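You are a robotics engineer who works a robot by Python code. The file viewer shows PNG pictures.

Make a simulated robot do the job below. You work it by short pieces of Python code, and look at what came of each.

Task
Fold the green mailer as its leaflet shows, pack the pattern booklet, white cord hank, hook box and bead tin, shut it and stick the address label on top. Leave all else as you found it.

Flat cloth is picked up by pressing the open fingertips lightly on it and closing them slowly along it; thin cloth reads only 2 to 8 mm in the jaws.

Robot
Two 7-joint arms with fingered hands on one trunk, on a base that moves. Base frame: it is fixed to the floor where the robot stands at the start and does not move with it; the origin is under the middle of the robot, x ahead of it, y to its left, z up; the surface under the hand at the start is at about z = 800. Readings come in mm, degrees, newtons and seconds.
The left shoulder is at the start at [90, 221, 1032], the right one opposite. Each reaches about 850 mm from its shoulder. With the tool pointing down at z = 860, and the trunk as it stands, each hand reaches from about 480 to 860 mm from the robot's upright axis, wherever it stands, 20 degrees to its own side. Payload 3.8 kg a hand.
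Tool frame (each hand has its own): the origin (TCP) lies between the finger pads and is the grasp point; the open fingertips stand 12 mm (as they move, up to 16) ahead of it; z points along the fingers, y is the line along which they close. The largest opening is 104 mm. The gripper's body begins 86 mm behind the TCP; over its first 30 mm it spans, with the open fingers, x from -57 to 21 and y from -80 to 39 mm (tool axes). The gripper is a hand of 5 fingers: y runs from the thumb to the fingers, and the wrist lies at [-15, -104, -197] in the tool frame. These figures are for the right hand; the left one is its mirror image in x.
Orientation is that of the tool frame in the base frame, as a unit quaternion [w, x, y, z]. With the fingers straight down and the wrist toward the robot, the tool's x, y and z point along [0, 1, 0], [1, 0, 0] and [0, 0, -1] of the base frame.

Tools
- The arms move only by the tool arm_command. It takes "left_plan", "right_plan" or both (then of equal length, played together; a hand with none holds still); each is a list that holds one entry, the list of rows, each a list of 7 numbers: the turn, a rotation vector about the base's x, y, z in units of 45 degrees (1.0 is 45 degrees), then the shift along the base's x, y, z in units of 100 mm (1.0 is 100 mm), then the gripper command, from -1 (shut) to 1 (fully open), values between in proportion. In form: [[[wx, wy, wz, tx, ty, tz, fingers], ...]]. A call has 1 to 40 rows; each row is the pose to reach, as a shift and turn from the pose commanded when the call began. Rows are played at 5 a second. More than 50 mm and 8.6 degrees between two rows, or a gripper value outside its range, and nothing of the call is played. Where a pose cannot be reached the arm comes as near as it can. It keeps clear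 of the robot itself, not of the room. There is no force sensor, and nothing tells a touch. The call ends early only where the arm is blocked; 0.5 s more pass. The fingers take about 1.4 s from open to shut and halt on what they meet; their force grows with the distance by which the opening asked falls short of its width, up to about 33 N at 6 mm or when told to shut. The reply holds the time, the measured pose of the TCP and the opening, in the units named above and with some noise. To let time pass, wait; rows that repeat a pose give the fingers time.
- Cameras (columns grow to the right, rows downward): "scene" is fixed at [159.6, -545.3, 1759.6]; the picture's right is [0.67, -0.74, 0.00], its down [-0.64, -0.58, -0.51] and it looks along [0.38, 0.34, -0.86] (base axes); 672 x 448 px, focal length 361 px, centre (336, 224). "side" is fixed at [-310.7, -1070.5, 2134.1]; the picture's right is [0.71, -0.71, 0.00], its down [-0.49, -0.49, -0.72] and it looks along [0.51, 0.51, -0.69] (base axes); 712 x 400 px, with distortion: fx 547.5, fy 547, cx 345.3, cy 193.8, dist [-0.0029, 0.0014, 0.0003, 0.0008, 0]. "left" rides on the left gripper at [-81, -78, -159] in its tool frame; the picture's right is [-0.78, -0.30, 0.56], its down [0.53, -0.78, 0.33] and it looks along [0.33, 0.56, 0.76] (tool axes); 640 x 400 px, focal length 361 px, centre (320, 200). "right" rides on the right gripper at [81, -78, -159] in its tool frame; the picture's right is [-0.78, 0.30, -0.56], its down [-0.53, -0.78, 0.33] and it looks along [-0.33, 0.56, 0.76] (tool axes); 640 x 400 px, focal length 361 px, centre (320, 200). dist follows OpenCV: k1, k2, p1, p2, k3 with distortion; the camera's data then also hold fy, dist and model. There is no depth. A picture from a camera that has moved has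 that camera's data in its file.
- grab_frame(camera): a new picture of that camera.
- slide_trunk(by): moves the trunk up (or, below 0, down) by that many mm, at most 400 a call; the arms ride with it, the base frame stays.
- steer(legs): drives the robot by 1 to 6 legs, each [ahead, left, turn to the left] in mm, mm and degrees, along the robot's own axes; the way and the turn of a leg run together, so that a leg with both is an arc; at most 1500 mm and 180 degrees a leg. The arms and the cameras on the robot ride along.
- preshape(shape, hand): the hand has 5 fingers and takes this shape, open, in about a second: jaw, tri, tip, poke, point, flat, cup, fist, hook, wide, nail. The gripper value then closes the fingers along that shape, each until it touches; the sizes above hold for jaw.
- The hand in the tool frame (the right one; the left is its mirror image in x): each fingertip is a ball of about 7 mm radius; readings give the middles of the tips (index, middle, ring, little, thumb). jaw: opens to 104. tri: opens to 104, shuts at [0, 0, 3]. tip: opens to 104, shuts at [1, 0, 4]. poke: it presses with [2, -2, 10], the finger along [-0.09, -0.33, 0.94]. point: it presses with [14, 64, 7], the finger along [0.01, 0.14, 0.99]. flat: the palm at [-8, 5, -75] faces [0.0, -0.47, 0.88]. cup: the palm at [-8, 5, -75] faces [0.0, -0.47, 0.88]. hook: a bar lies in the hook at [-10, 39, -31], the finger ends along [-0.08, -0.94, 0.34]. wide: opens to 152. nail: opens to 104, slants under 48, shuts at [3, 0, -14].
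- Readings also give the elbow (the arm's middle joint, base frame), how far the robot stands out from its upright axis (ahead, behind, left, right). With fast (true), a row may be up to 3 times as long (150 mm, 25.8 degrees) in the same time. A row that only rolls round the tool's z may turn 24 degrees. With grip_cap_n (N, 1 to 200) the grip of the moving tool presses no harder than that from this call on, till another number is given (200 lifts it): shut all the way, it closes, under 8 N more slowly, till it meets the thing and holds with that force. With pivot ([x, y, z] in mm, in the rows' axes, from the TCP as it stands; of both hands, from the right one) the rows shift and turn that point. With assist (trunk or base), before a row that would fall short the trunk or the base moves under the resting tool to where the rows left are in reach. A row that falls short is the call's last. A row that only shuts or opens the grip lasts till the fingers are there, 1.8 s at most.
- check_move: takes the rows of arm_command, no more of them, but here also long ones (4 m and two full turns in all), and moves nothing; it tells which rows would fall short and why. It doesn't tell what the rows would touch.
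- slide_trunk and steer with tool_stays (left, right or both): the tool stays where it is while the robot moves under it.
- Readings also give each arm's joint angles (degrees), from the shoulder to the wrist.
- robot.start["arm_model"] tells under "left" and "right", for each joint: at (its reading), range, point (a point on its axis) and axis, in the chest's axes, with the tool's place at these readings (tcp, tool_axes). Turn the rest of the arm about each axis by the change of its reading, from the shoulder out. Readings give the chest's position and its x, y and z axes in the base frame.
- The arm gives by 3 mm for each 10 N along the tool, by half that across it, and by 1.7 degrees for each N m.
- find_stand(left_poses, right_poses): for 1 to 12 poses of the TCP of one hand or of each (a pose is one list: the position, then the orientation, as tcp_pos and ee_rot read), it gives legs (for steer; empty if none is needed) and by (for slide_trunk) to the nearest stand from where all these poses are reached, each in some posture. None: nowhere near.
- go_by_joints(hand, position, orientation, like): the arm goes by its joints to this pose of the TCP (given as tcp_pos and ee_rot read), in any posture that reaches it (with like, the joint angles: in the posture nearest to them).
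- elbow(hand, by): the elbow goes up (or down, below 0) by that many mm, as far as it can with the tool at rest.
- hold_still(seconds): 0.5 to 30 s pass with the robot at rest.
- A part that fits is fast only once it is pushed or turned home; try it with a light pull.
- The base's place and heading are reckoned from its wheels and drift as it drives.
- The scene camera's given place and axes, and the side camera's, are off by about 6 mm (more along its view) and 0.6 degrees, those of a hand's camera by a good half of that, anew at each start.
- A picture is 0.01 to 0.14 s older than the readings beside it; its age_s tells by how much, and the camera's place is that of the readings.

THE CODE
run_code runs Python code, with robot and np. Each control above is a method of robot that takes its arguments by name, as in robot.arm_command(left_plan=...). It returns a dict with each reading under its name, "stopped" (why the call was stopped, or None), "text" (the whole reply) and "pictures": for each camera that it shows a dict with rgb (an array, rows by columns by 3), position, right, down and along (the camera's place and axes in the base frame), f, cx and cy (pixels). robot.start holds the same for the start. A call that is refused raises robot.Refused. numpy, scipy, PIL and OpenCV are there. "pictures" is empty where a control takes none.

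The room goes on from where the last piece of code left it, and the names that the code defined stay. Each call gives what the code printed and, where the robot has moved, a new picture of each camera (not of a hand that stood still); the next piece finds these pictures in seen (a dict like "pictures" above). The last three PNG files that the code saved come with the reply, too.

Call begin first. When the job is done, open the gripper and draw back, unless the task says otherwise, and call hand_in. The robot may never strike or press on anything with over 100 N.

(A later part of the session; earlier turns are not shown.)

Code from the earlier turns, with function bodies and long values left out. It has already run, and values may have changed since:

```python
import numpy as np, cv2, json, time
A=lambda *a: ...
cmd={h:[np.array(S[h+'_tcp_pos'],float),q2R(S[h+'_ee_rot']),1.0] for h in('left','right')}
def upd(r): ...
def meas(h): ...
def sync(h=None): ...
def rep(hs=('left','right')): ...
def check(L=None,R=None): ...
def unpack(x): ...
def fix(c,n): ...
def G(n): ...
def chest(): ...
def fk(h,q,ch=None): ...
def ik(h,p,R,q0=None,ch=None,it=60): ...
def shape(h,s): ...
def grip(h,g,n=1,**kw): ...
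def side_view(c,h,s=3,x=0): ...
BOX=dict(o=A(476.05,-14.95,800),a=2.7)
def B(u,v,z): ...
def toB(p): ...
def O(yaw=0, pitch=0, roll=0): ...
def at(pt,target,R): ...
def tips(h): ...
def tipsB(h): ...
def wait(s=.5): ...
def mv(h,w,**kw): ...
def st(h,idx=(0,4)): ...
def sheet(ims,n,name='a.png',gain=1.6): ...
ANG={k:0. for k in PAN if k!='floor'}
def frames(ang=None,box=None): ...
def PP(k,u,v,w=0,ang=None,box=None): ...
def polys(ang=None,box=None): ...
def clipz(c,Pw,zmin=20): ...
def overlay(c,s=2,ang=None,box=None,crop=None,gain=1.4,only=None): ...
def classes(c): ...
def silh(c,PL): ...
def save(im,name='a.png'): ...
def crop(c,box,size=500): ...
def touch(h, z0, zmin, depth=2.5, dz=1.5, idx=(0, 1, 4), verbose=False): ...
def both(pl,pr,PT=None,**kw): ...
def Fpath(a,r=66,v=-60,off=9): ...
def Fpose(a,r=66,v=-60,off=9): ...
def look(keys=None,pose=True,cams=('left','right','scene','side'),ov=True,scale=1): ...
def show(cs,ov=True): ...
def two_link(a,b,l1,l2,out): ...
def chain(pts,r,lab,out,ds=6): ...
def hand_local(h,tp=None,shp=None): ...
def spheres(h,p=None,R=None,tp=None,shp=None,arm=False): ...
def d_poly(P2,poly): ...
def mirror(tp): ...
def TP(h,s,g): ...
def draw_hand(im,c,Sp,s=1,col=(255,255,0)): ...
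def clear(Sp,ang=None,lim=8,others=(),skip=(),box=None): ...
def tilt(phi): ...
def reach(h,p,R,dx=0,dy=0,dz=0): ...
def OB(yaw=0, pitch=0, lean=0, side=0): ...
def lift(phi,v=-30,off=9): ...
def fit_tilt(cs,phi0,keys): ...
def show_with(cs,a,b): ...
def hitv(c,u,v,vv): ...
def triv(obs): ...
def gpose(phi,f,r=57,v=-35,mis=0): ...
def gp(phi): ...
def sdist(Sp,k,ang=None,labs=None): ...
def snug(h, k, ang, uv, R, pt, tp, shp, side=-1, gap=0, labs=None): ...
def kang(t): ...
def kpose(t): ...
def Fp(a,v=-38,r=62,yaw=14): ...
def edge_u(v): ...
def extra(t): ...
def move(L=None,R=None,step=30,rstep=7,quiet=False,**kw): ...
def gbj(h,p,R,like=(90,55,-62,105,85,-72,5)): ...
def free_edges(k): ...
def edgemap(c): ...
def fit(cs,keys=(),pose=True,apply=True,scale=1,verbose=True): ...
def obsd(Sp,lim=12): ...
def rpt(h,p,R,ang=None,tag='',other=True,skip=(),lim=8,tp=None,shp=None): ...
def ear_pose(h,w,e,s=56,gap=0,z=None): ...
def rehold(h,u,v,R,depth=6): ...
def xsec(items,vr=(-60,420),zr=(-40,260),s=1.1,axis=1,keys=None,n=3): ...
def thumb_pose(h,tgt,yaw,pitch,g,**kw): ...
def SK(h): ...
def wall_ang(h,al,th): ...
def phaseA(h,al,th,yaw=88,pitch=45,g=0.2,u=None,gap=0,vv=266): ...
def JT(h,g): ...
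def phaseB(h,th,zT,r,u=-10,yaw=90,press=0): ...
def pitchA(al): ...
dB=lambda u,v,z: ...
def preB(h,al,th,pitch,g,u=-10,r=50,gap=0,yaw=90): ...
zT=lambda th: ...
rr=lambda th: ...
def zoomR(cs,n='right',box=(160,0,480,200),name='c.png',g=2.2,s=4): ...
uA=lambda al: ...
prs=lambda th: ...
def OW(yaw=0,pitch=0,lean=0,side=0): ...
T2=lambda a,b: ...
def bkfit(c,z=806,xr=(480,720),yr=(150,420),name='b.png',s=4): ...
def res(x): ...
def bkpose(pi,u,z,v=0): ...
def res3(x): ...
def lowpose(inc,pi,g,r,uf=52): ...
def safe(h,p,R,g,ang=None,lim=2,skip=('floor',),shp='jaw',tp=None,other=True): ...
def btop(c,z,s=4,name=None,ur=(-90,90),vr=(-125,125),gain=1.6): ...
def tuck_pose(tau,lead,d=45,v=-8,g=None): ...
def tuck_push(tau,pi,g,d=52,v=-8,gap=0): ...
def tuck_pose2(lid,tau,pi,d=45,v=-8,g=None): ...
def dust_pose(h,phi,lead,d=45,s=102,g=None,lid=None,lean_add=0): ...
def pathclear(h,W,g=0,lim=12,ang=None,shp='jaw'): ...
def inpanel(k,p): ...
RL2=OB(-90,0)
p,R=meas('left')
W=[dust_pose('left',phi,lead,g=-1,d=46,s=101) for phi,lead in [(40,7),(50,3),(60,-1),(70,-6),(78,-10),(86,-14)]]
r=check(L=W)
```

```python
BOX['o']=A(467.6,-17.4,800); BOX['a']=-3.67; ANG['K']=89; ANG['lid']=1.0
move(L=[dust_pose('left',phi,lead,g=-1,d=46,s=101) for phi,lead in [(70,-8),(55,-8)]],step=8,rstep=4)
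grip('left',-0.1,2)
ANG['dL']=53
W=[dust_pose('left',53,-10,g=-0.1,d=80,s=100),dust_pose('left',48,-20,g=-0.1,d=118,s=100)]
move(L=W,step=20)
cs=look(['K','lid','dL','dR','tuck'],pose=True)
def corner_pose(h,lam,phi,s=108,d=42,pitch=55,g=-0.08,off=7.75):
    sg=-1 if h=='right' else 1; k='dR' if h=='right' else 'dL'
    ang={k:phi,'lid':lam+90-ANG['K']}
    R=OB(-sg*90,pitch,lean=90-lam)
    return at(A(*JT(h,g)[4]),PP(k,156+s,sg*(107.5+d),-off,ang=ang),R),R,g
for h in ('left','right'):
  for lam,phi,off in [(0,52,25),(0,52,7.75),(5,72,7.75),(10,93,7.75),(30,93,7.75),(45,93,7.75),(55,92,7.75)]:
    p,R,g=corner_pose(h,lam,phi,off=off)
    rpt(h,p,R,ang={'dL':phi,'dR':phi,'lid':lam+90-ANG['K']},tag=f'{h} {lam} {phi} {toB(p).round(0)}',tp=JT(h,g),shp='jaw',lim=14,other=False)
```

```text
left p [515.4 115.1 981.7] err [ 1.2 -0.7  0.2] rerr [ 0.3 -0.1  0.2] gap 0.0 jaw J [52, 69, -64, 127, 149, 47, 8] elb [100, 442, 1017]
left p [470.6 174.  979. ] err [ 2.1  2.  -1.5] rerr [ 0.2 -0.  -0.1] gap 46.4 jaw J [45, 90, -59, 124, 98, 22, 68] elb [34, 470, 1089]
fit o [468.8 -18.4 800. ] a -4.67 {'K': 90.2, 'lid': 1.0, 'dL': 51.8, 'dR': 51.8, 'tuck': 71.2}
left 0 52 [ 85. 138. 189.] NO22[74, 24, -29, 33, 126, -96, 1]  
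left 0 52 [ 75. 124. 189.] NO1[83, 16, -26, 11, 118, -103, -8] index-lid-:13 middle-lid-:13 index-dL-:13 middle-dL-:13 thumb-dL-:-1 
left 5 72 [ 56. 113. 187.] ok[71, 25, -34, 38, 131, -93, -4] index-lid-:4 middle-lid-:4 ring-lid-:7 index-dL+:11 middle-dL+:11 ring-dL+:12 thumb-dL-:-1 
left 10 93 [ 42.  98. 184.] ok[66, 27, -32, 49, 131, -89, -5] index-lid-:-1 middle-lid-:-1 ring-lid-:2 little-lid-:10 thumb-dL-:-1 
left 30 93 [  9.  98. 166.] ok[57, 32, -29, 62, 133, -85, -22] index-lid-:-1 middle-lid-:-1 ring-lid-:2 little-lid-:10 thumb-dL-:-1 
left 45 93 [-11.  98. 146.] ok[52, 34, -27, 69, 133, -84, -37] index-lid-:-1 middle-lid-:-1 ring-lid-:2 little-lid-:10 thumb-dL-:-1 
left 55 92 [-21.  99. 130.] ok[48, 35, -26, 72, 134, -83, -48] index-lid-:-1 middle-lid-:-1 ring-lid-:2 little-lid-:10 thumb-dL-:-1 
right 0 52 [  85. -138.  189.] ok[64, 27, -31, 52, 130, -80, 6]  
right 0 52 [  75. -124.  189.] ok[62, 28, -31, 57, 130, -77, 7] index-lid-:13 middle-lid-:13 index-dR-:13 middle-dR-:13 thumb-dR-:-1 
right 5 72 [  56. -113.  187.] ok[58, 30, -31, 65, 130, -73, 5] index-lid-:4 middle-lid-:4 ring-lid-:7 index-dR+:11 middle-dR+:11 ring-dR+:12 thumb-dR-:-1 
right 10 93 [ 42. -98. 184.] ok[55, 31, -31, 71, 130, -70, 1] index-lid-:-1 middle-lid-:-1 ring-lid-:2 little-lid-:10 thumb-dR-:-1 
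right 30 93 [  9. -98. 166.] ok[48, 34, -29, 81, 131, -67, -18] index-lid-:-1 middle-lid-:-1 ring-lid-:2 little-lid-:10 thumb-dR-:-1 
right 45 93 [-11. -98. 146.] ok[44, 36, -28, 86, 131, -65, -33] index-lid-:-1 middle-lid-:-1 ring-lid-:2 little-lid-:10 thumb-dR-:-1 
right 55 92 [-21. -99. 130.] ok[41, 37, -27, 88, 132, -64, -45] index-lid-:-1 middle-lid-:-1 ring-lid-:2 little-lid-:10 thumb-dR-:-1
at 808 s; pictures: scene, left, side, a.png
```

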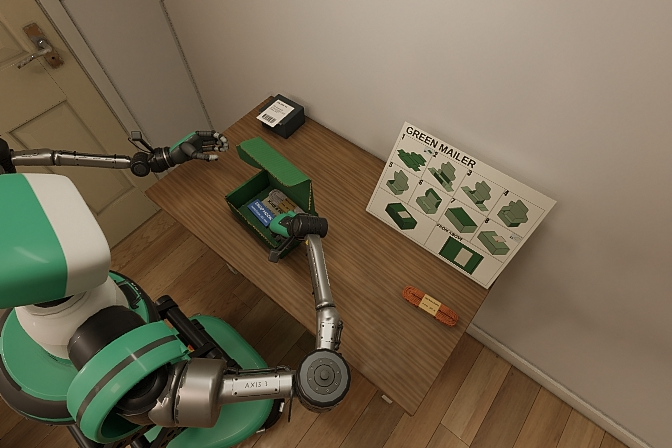

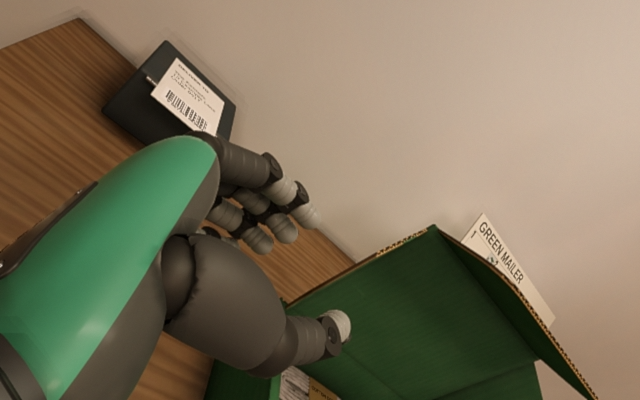

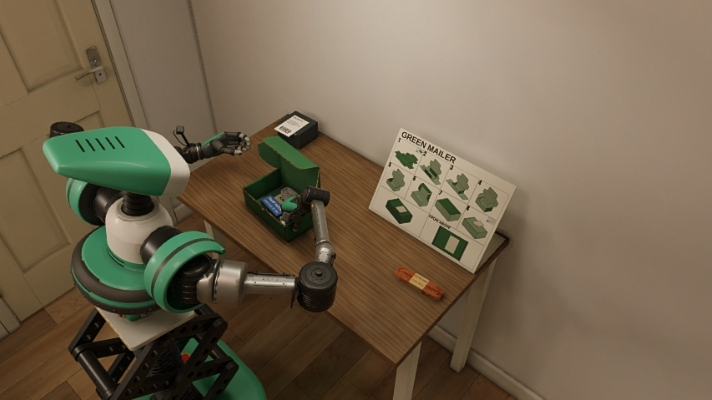

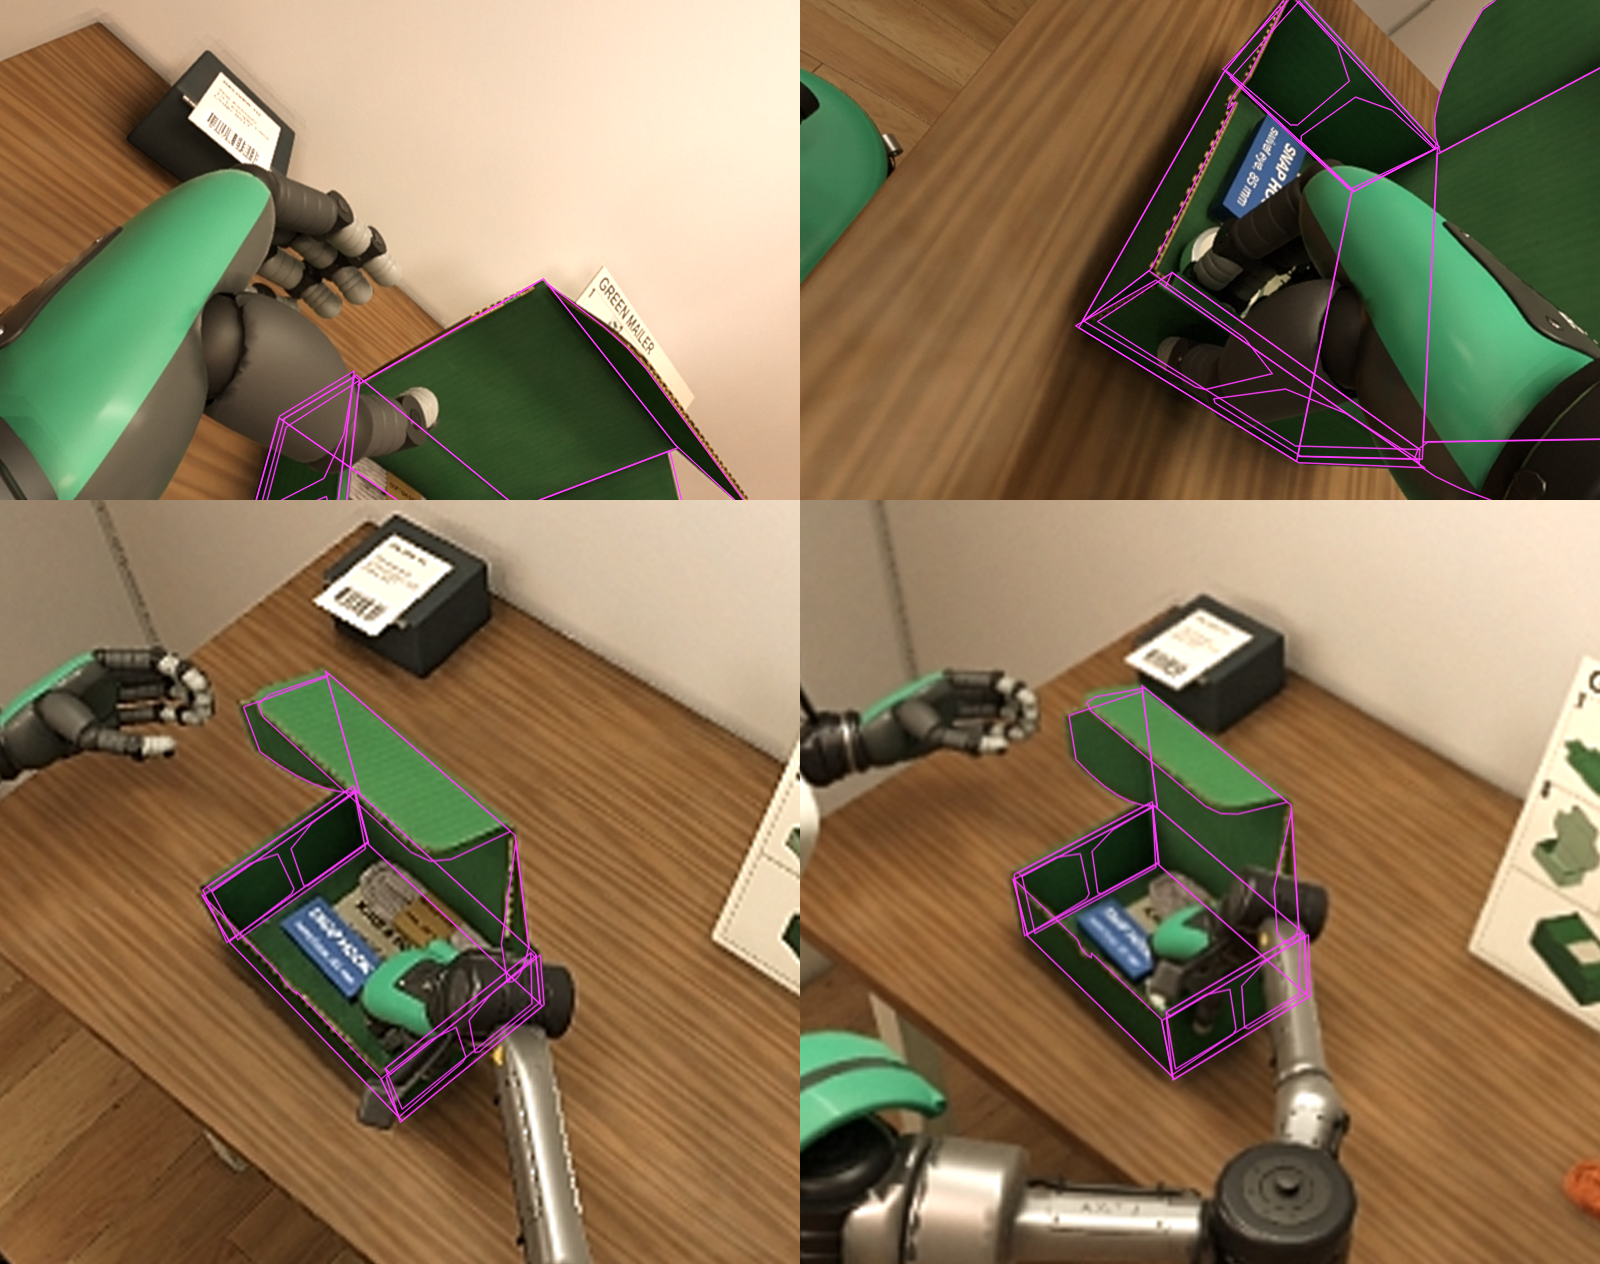

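```python
def front_pose(lam,tau,e=38,v=-8,rp=45,g=None,off=7.75,h='right'):
    ang={'tuck':tau,'lid':lam+90-ANG['K']}
    R=OB(0,rp-(90-lam))
    return at(A(*JT(h,g)[4]),PP('tuck',305.5+e,v,-off,ang=ang),R),R,g
def gfor(e,tau,rp,extra=0):
    dn=e*np.sin(np.radians(tau))-7.75*np.cos(np.radians(tau))+7.75+extra
    return (dn/np.sin(np.radians(rp))/2-6.45)/26.1-1
print(chest()[0])
for dx,dy in [(0,0),(25,25),(40,25)]:
    print(dx,dy)
    for h in ('left','right'):
        p,R,g=corner_pose(h,0,52,off=25,d=48,pitch=60,g=0); print(h,reach(h,p,R,dx,dy))
    for lam,tau in [(55,70),(60,106),(68,100)]:
        g=gfor(38,106,45); p,R,g=front_pose(lam,tau,g=g); print(lam,tau,round(g,2),toB(p).round(),reach('right',p,R,dx,dy))
    print(reach('right',B(-60,-8,85),OB(0,30),dx,dy))
```

```text
[ -39.7  -39.6 1110.2]
0 0
left ok[81, 21, -36, 18, 130, -97, -6]
right ok[59, 31, -29, 61, 130, -73, 8]
55 70 0.01 [-50.  -8. 159.] ok[110, 24, -92, 118, 51, -95, 97]
60 106 0.01 [-39.  -8. 132.] ok[102, 24, -92, 119, 39, -96, 97]
68 100 0.01 [-49.  -8. 117.] ok[96, 23, -94, 123, 24, -101, 100]
ok[76, 22, -90, 125, -2, -106, 91]
25 25
left ok[66, 28, -31, 47, 131, -86, 4]
right ok[54, 36, -26, 68, 132, -73, 10]
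55 70 0.01 [-50.  -8. 159.] ok[111, 29, -92, 126, 52, -96, 100]
60 106 0.01 [-39.  -8. 132.] ok[103, 29, -93, 127, 39, -98, 100]
68 100 0.01 [-49.  -8. 117.] ok[97, 27, -96, 131, 24, -104, 102]
ok[72, 27, -89, 132, -6, -108, 89]
40 25
left ok[62, 31, -30, 55, 132, -84, 6]
right ok[50, 39, -25, 73, 133, -71, 11]
55 70 0.01 [-50.  -8. 159.] ok[113, 29, -93, 129, 54, -96, 102]
60 106 0.01 [-39.  -8. 132.] ok[105, 28, -95, 129, 41, -99, 103]
68 100 0.01 [-49.  -8. 117.] ok[104, 26, -101, 133, 29, -103, 109]
ok[70, 27, -89, 134, -8, -110, 88]
at 808 s; pictures: none, as the robot has not moved
```

```python
grip('right',-0.3,2)
R2=cmd['right'][1]
pR=toB(cmd['right'][0])
W=[(B(pR[0]-4,pR[1],110),R2,-0.3),(B(-62,-185,140),R2,-0.3),(B(-55,-260,185),OB(90,45,lean=40),-0.1),(B(10,-280,200),OB(90,90,lean=80),0)]
pathclear('right',W,lim=12)
r=check(R=W)
if 'every row' in r['text']:
    move(R=W,step=25,rstep=6)
    move(L=(B(0,250,195),OB(-90,100,lean=88),0),step=25,rstep=6)
    r=upd(robot.steer(legs=[[25,25,0]])); print(extra(r['text']),r['stopped']); sync('left'); sync('right'); rep(['left','right'])
    cs=look(['K','lid','dL','dR','tuck'],pose=True)
```

```text
0 [ -49. -113.   68.] thumb-oR-:10
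1 [ -50. -113.   82.] thumb-oR-:10 thumb-sR+:10
every row is in reach
right fingertips at the last pose, as now bent (base frame): [[481.0, -298.0, 1010.0], [484.0, -298.0, 993.0], [487.0, -303.0, 976.0], [491.0, -315.0, 962.0], [432.0, -295.0, 995.0]]
right p [ 457.1 -300.2 1000.8] err [ 1.1 -1.9  0.8] rerr [-0.2  0.5 -0.1] gap 51.1 jaw J [64, 85, -74, 102, 28, 40, 132] elb [37, -550, 1080]
left p [490.3 230.8 994.6] err [ 1.1  0.  -0.4] rerr [-0.1  0.4 -0.1] gap 51.3 jaw J [53, 83, -59, 97, 18, 38, 149] elb [58, 468, 1070]
[] None
left p [514.9 254.4 995.8] err [0. 0. 0.] rerr [0. 0. 0.] gap 51.3 jaw J [52, 83, -59, 97, 18, 37, 148] elb [83, 493, 1073]
right p [ 481.1 -274.1 1000.7] err [0. 0. 0.] rerr [0. 0. 0.] gap 51.1 jaw J [64, 85, -74, 102, 28, 40, 132] elb [61, -526, 1081]
fit o [467.9 -18.2 800. ] a -4.5 {'K': 90.2, 'lid': 0.7, 'dL': 53.9, 'dR': 49.2, 'tuck': 72.2}
at 818 s; pictures: scene, right, left, side, a.png
```

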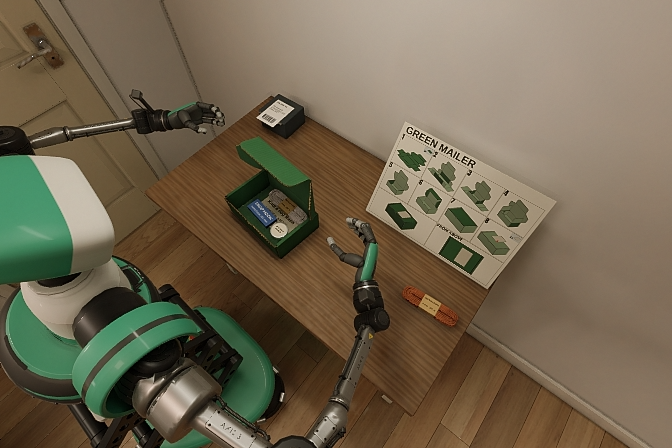

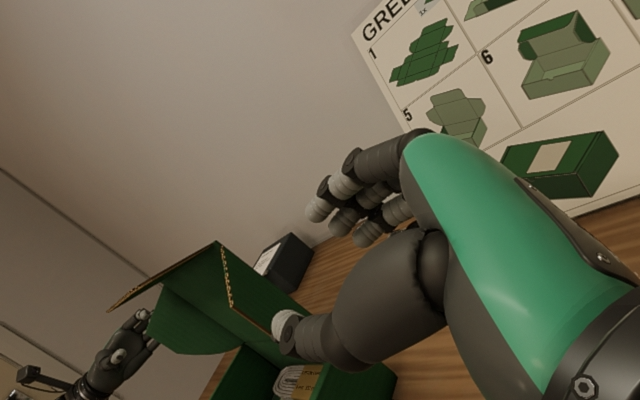

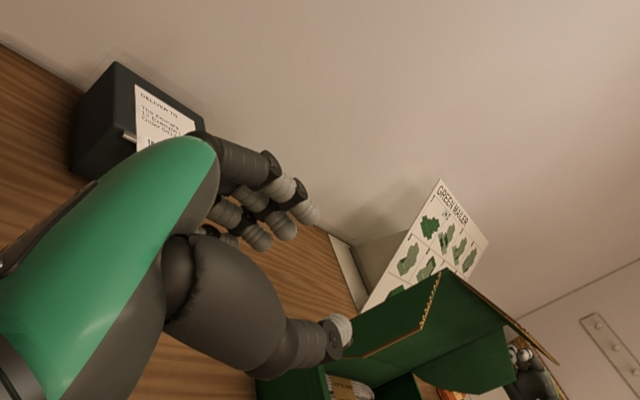

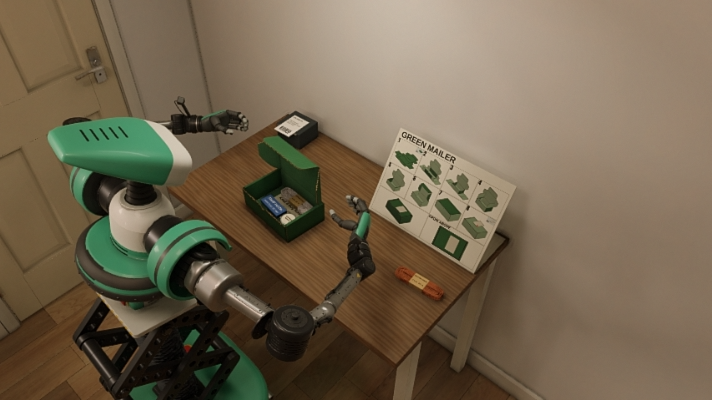

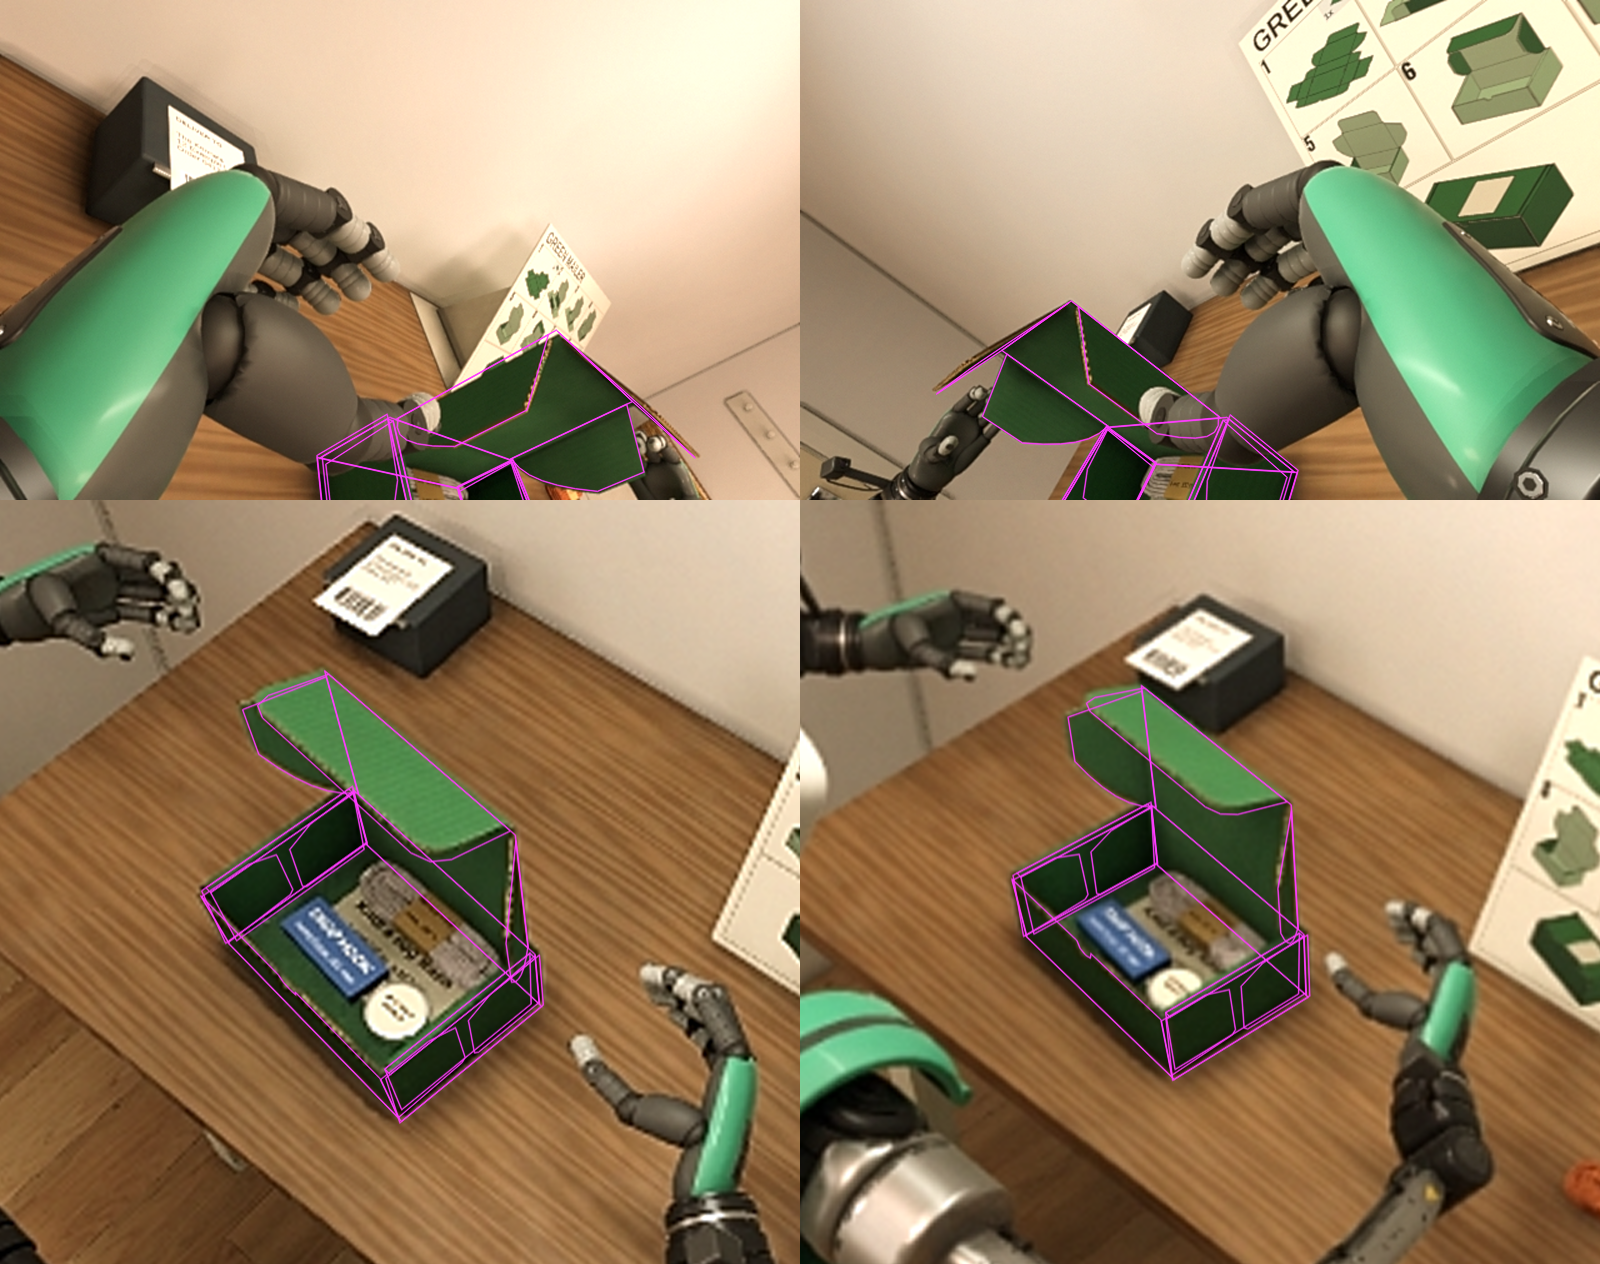

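```python
ANG['K']=89.5; ANG['lid']=1.3; ANG['dL']=52; ANG['dR']=52; ANG['tuck']=70
CP=dict(s=106,d=46,pitch=57)
def gcorner(d,pitch,extra=0): return ((d+7.75+extra)/np.sin(np.radians(pitch))/2-6.45)/26.1-1
gc=gcorner(46,57); print(gc)
def seq(h):
    sg=-1 if h=='right' else 1
    pre=corner_pose(h,1,52,g=gc,off=35,**CP)
    W=[(pre[0]+dB(-10,sg*75,5),OB(-sg*90,70,lean=89),gc),pre]
    W2=[corner_pose(h,lam,phi,g=gc,**CP) for lam,phi in [(1,52),(4,66),(7,80),(10,93),(20,93),(30,93),(42,92),(55,91)]]
    return W,W2
for h in ('left','right'):
    W,W2=seq(h); pathclear(h,W,lim=12)
    print([toB(w[0]).round() for w in W])
    check(**{('L' if h=='left' else 'R'):W+W2})
```

```text
-0.01935772049938378
[array([ 79., 223., 192.]), array([ 89., 148., 187.])]
every row is in reach
left fingertips at the last pose, as now bent (base frame): [[465.0, 62.0, 950.0], [479.0, 61.0, 940.0], [494.0, 63.0, 932.0], [511.0, 70.0, 931.0], [441.0, 101.0, 901.0]]
[array([  79., -223.,  192.]), array([  89., -148.,  187.])]
every row is in reach
right fingertips at the last pose, as now bent (base frame): [[453.0, -96.0, 951.0], [467.0, -97.0, 941.0], [481.0, -100.0, 934.0], [497.0, -111.0, 933.0], [423.0, -131.0, 902.0]]
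at 818 s; pictures: scene, side
```

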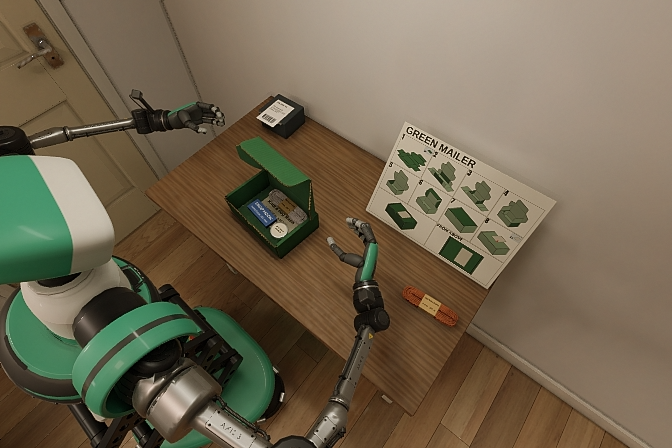

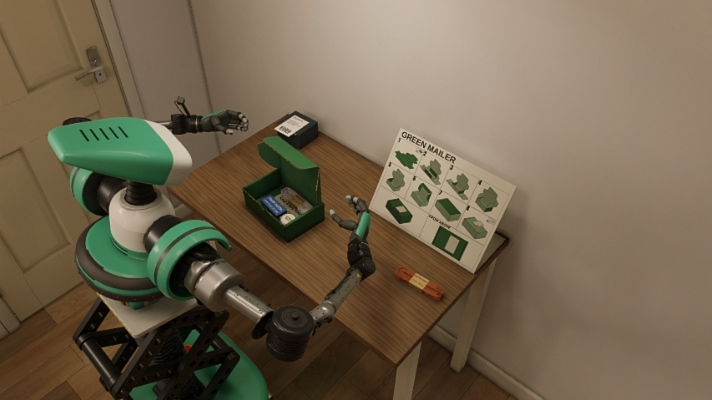

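```python
WL,WL2=seq('left'); WR,WR2=seq('right')
move(L=WL,R=WR,step=25,rstep=6)
cs=look(['K','lid','dL','dR'],pose=True)
r=check(L=WL2); r=check(R=WR2)
```

```text
left p [568.8 125.1 985.1] err [ 0.3  2.4 -1.8] rerr [-0.3  0.1  0.1] gap 51.2 jaw J [81, 31, -70, 34, -17, 88, 171] elb [282, 327, 1026]
right p [ 547.7 -174.4  988. ] err [ 2.4 -1.2  1.1] rerr [-0.1 -0.3 -0. ] gap 51.1 jaw J [82, 47, -80, 59, -6, 71, 168] elb [228, -431, 1039]
fit o [468.3 -18.  800. ] a -4.48 {'K': 90.1, 'lid': 0.3, 'dL': 52.2, 'dR': 49.8}
every row is in reach
left fingertips at the last pose, as now bent (base frame): [[465.0, 62.0, 950.0], [479.0, 61.0, 940.0], [494.0, 63.0, 932.0], [511.0, 70.0, 931.0], [441.0, 101.0, 901.0]]
every row is in reach
right fingertips at the last pose, as now bent (base frame): [[453.0, -96.0, 951.0], [467.0, -97.0, 941.0], [481.0, -100.0, 934.0], [498.0, -111.0, 933.0], [423.0, -131.0, 902.0]]
at 820 s; pictures: scene, right, left, side, a.png
```

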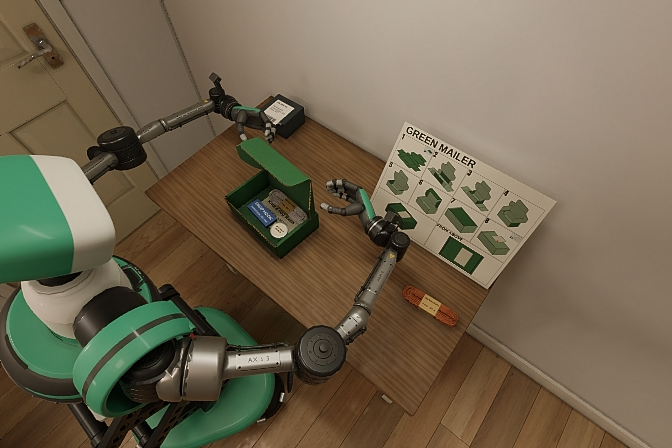

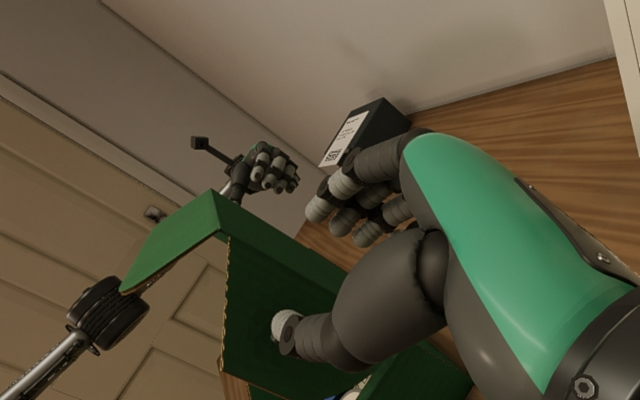

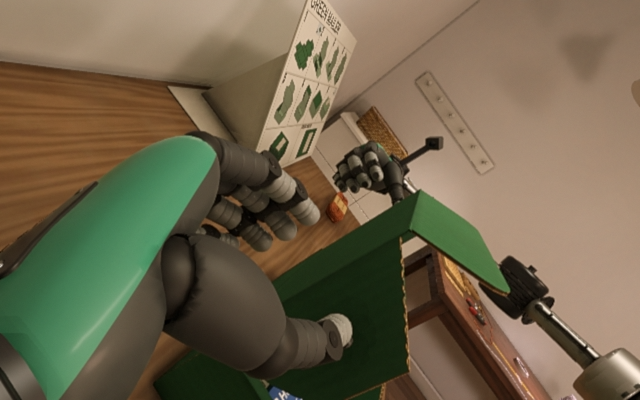

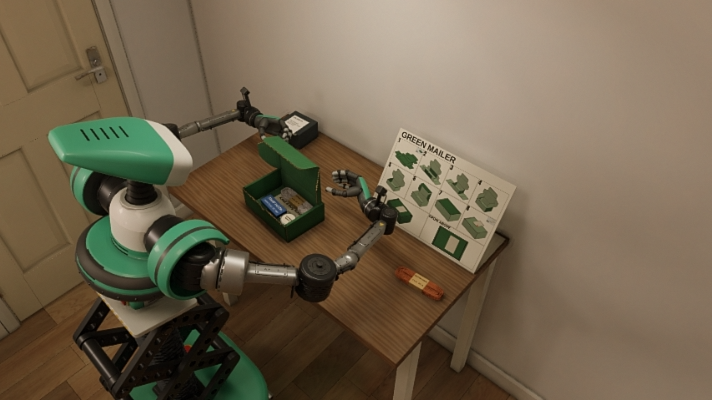

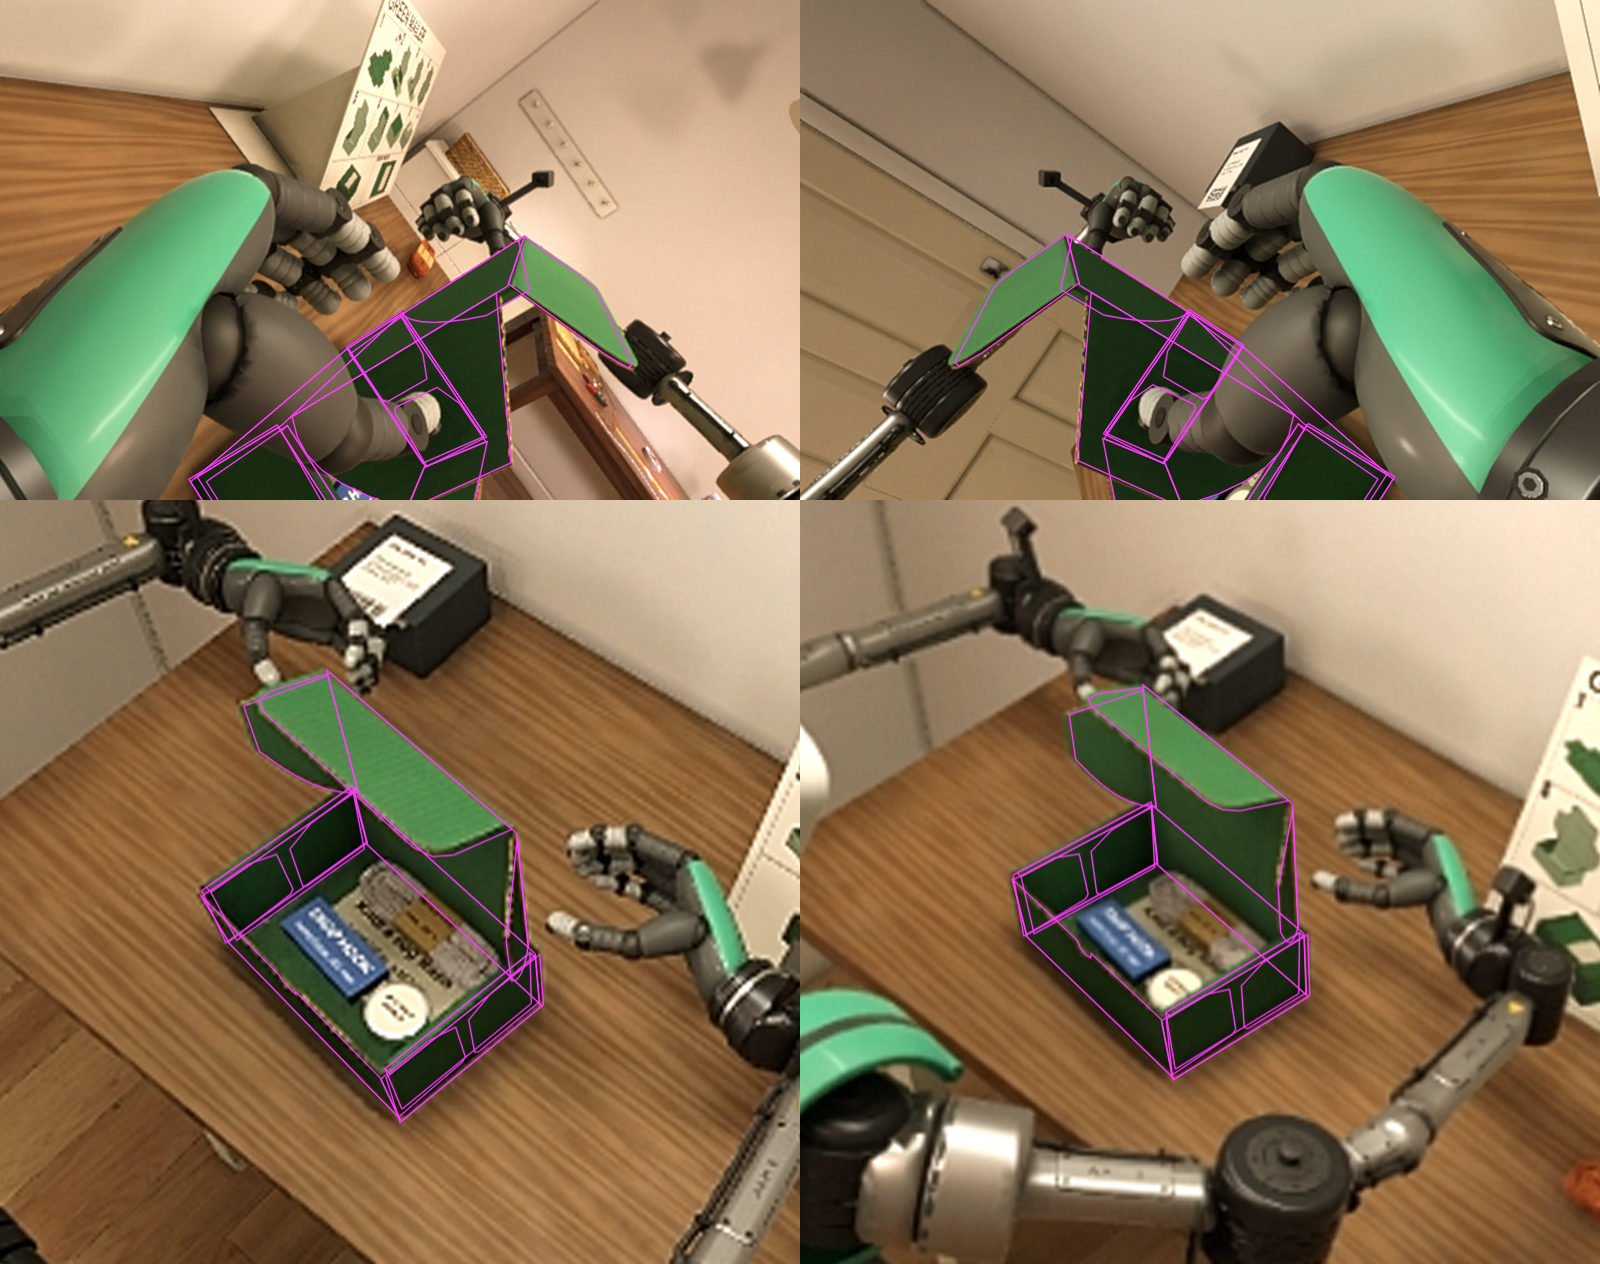

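```python
bias={'left':A(0,-1.5,1),'right':A(-1.5,1,-0.5)}
def both(lst,**kw):
    out={}
    for h in ('left','right'):
        out[h]=[]
        for lam,phi in lst:
            p,R,g=corner_pose(h,lam,phi,g=gc,**{**CP,**kw}); out[h].append((p+bias[h],R,g))
    return dict(L=out['left'],R=out['right'])
move(**both([(1,52),(4,66),(7,80),(10,93)]),step=6,rstep=3)
ANG['lid']=10.5; ANG['dL']=92; ANG['dR']=92
cs=look(['K','lid','dL','dR'],pose=True)
```

```text
left p [516.1  77.7 980.7] err [-0.2  2.9 -2.3] rerr [0.  0.1 0.1] gap 51.5 jaw J [73, 44, -67, 66, -17, 70, 164] elb [241, 387, 1011]
right p [ 501.2 -118.1  982.2] err [ 1.7 -0.4  0.7] rerr [-0.3 -0.1 -0. ] gap 51.8 jaw J [77, 53, -78, 80, -6, 57, 158] elb [203, -456, 1032]
fit o [465.6 -18.2 800. ] a -4.39 {'K': 91.2, 'lid': 8.5, 'dL': 88.3, 'dR': 86.9}
at 824 s; pictures: scene, right, left, side, a.png
```

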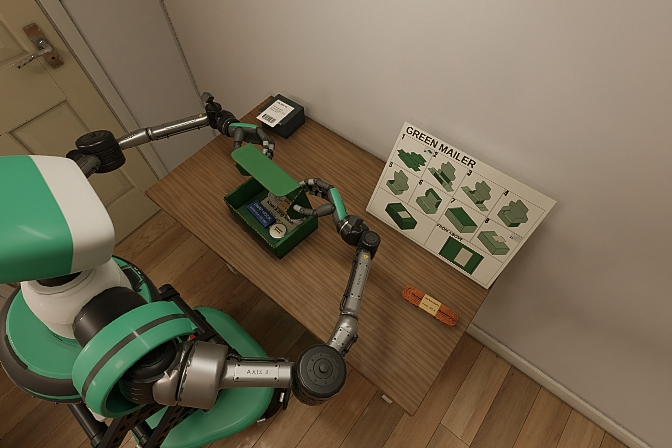

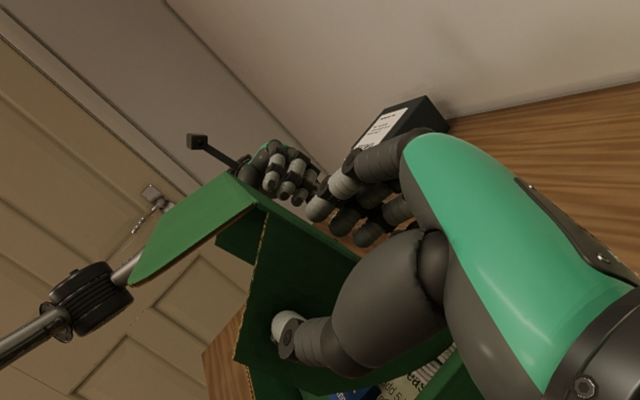

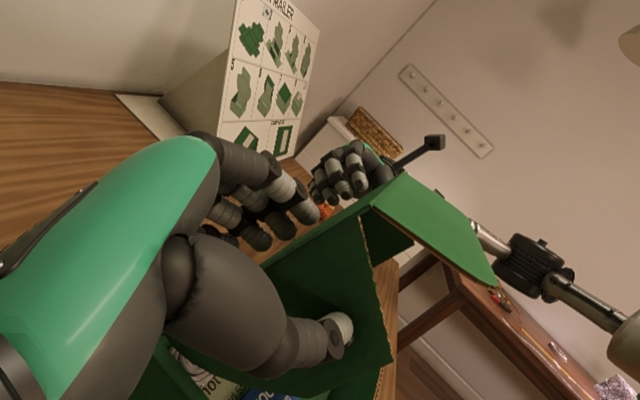

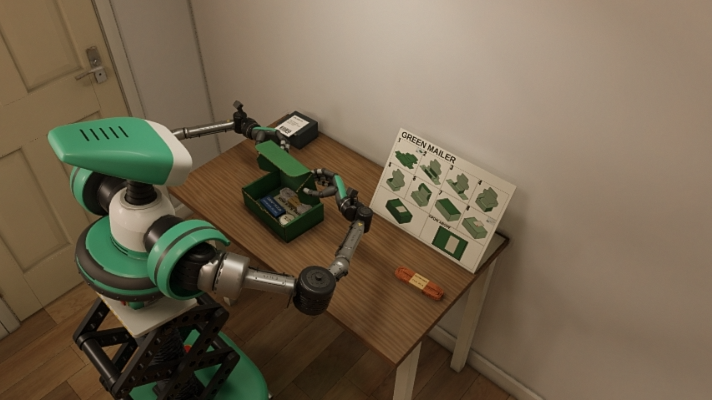

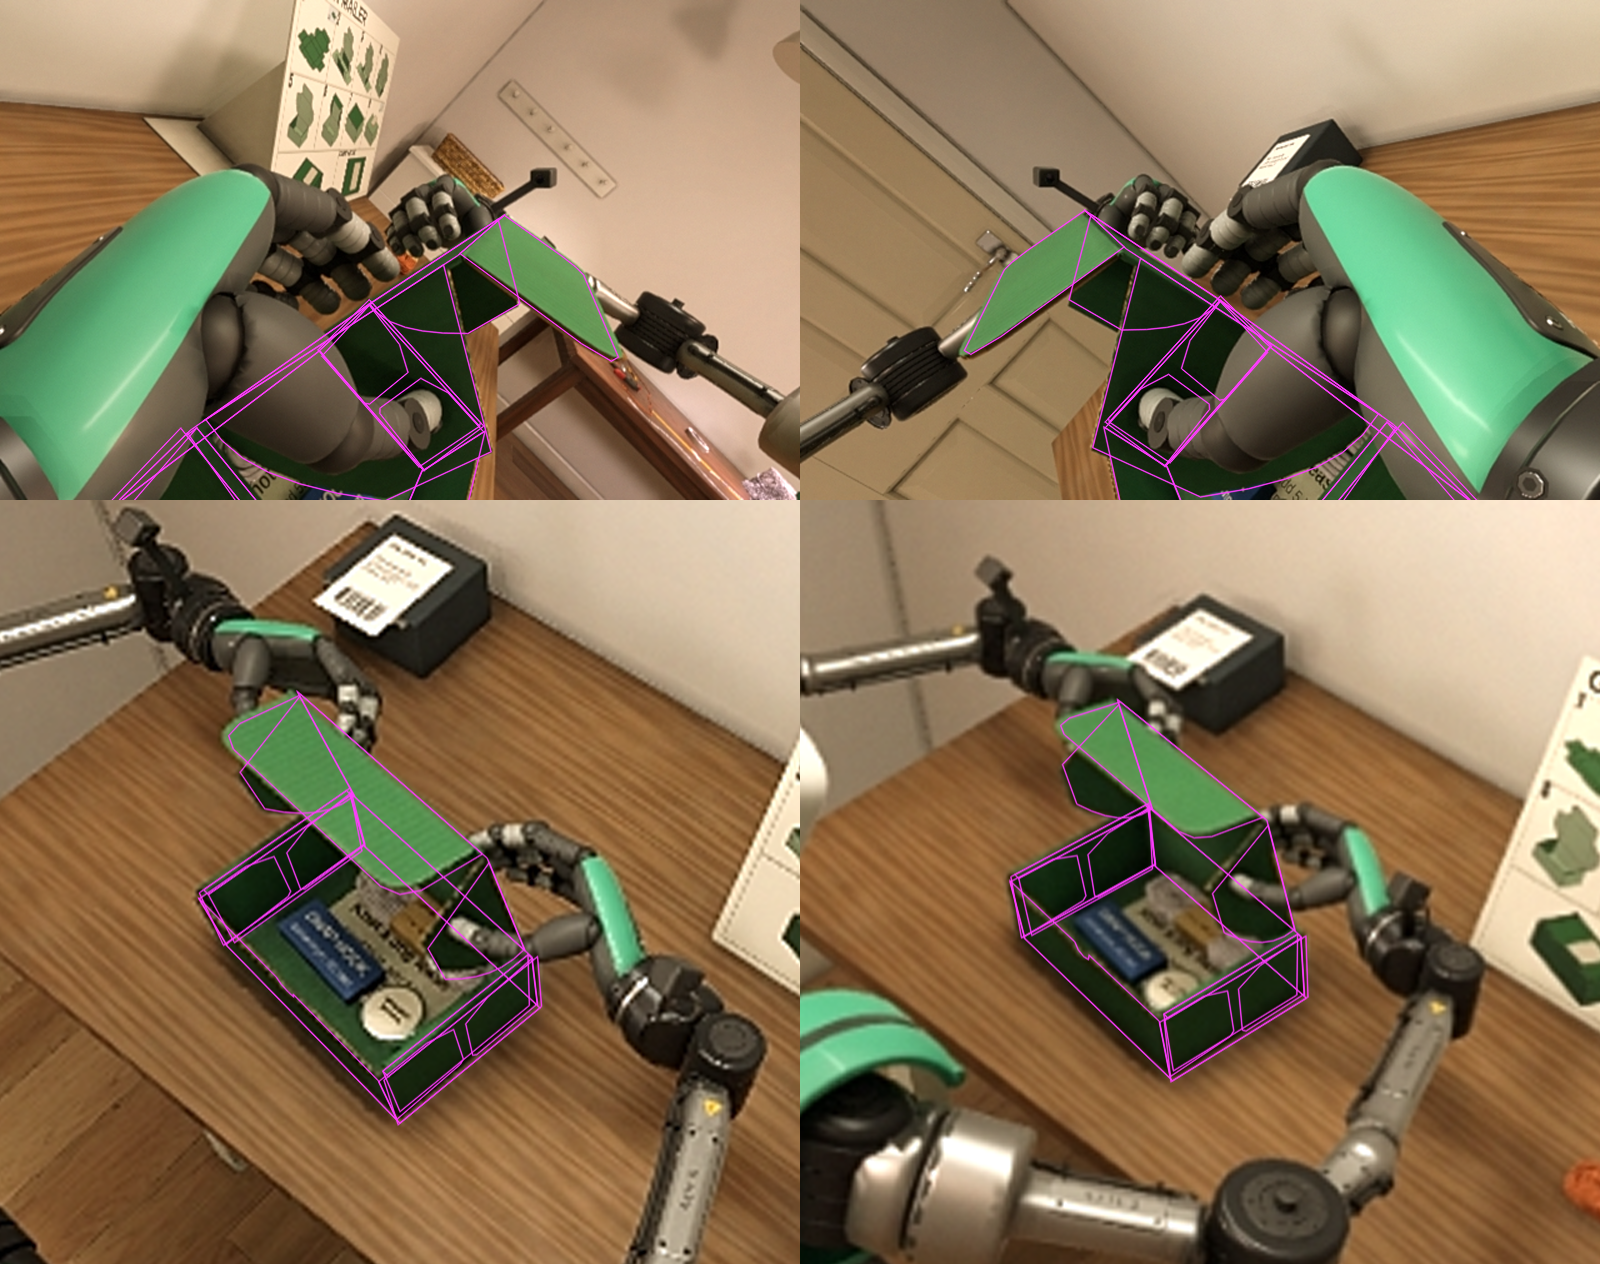

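```python
ANG['K']=90.5
move(**both([(12,98),(22,98),(33,98)]),step=5,rstep=2.5)
ANG['lid']=32; ANG['dL']=93; ANG['dR']=93
cs=look(['K','lid','dL','dR','tuck'],pose=True)
```

```text
left p [476.7  76.  959.3] err [ 1.1  2.5 -1.5] rerr [-0.1  0.  -0.2] gap 52.3 jaw J [65, 49, -62, 77, -18, 67, 141] elb [209, 405, 996]
right p [ 462.4 -112.4  957.8] err [ 2.6 -1.5 -1.5] rerr [-0.1 -0.2 -0.1] gap 51.8 jaw J [69, 58, -72, 90, -7, 54, 134] elb [179, -469, 1020]
fit o [463.4 -18.5 800. ] a -3.75 {'K': 91.7, 'lid': 29.6, 'dL': 94.4, 'dR': 103.5, 'tuck': 67.1}
at 826 s; pictures: scene, right, left, side, a.png
```

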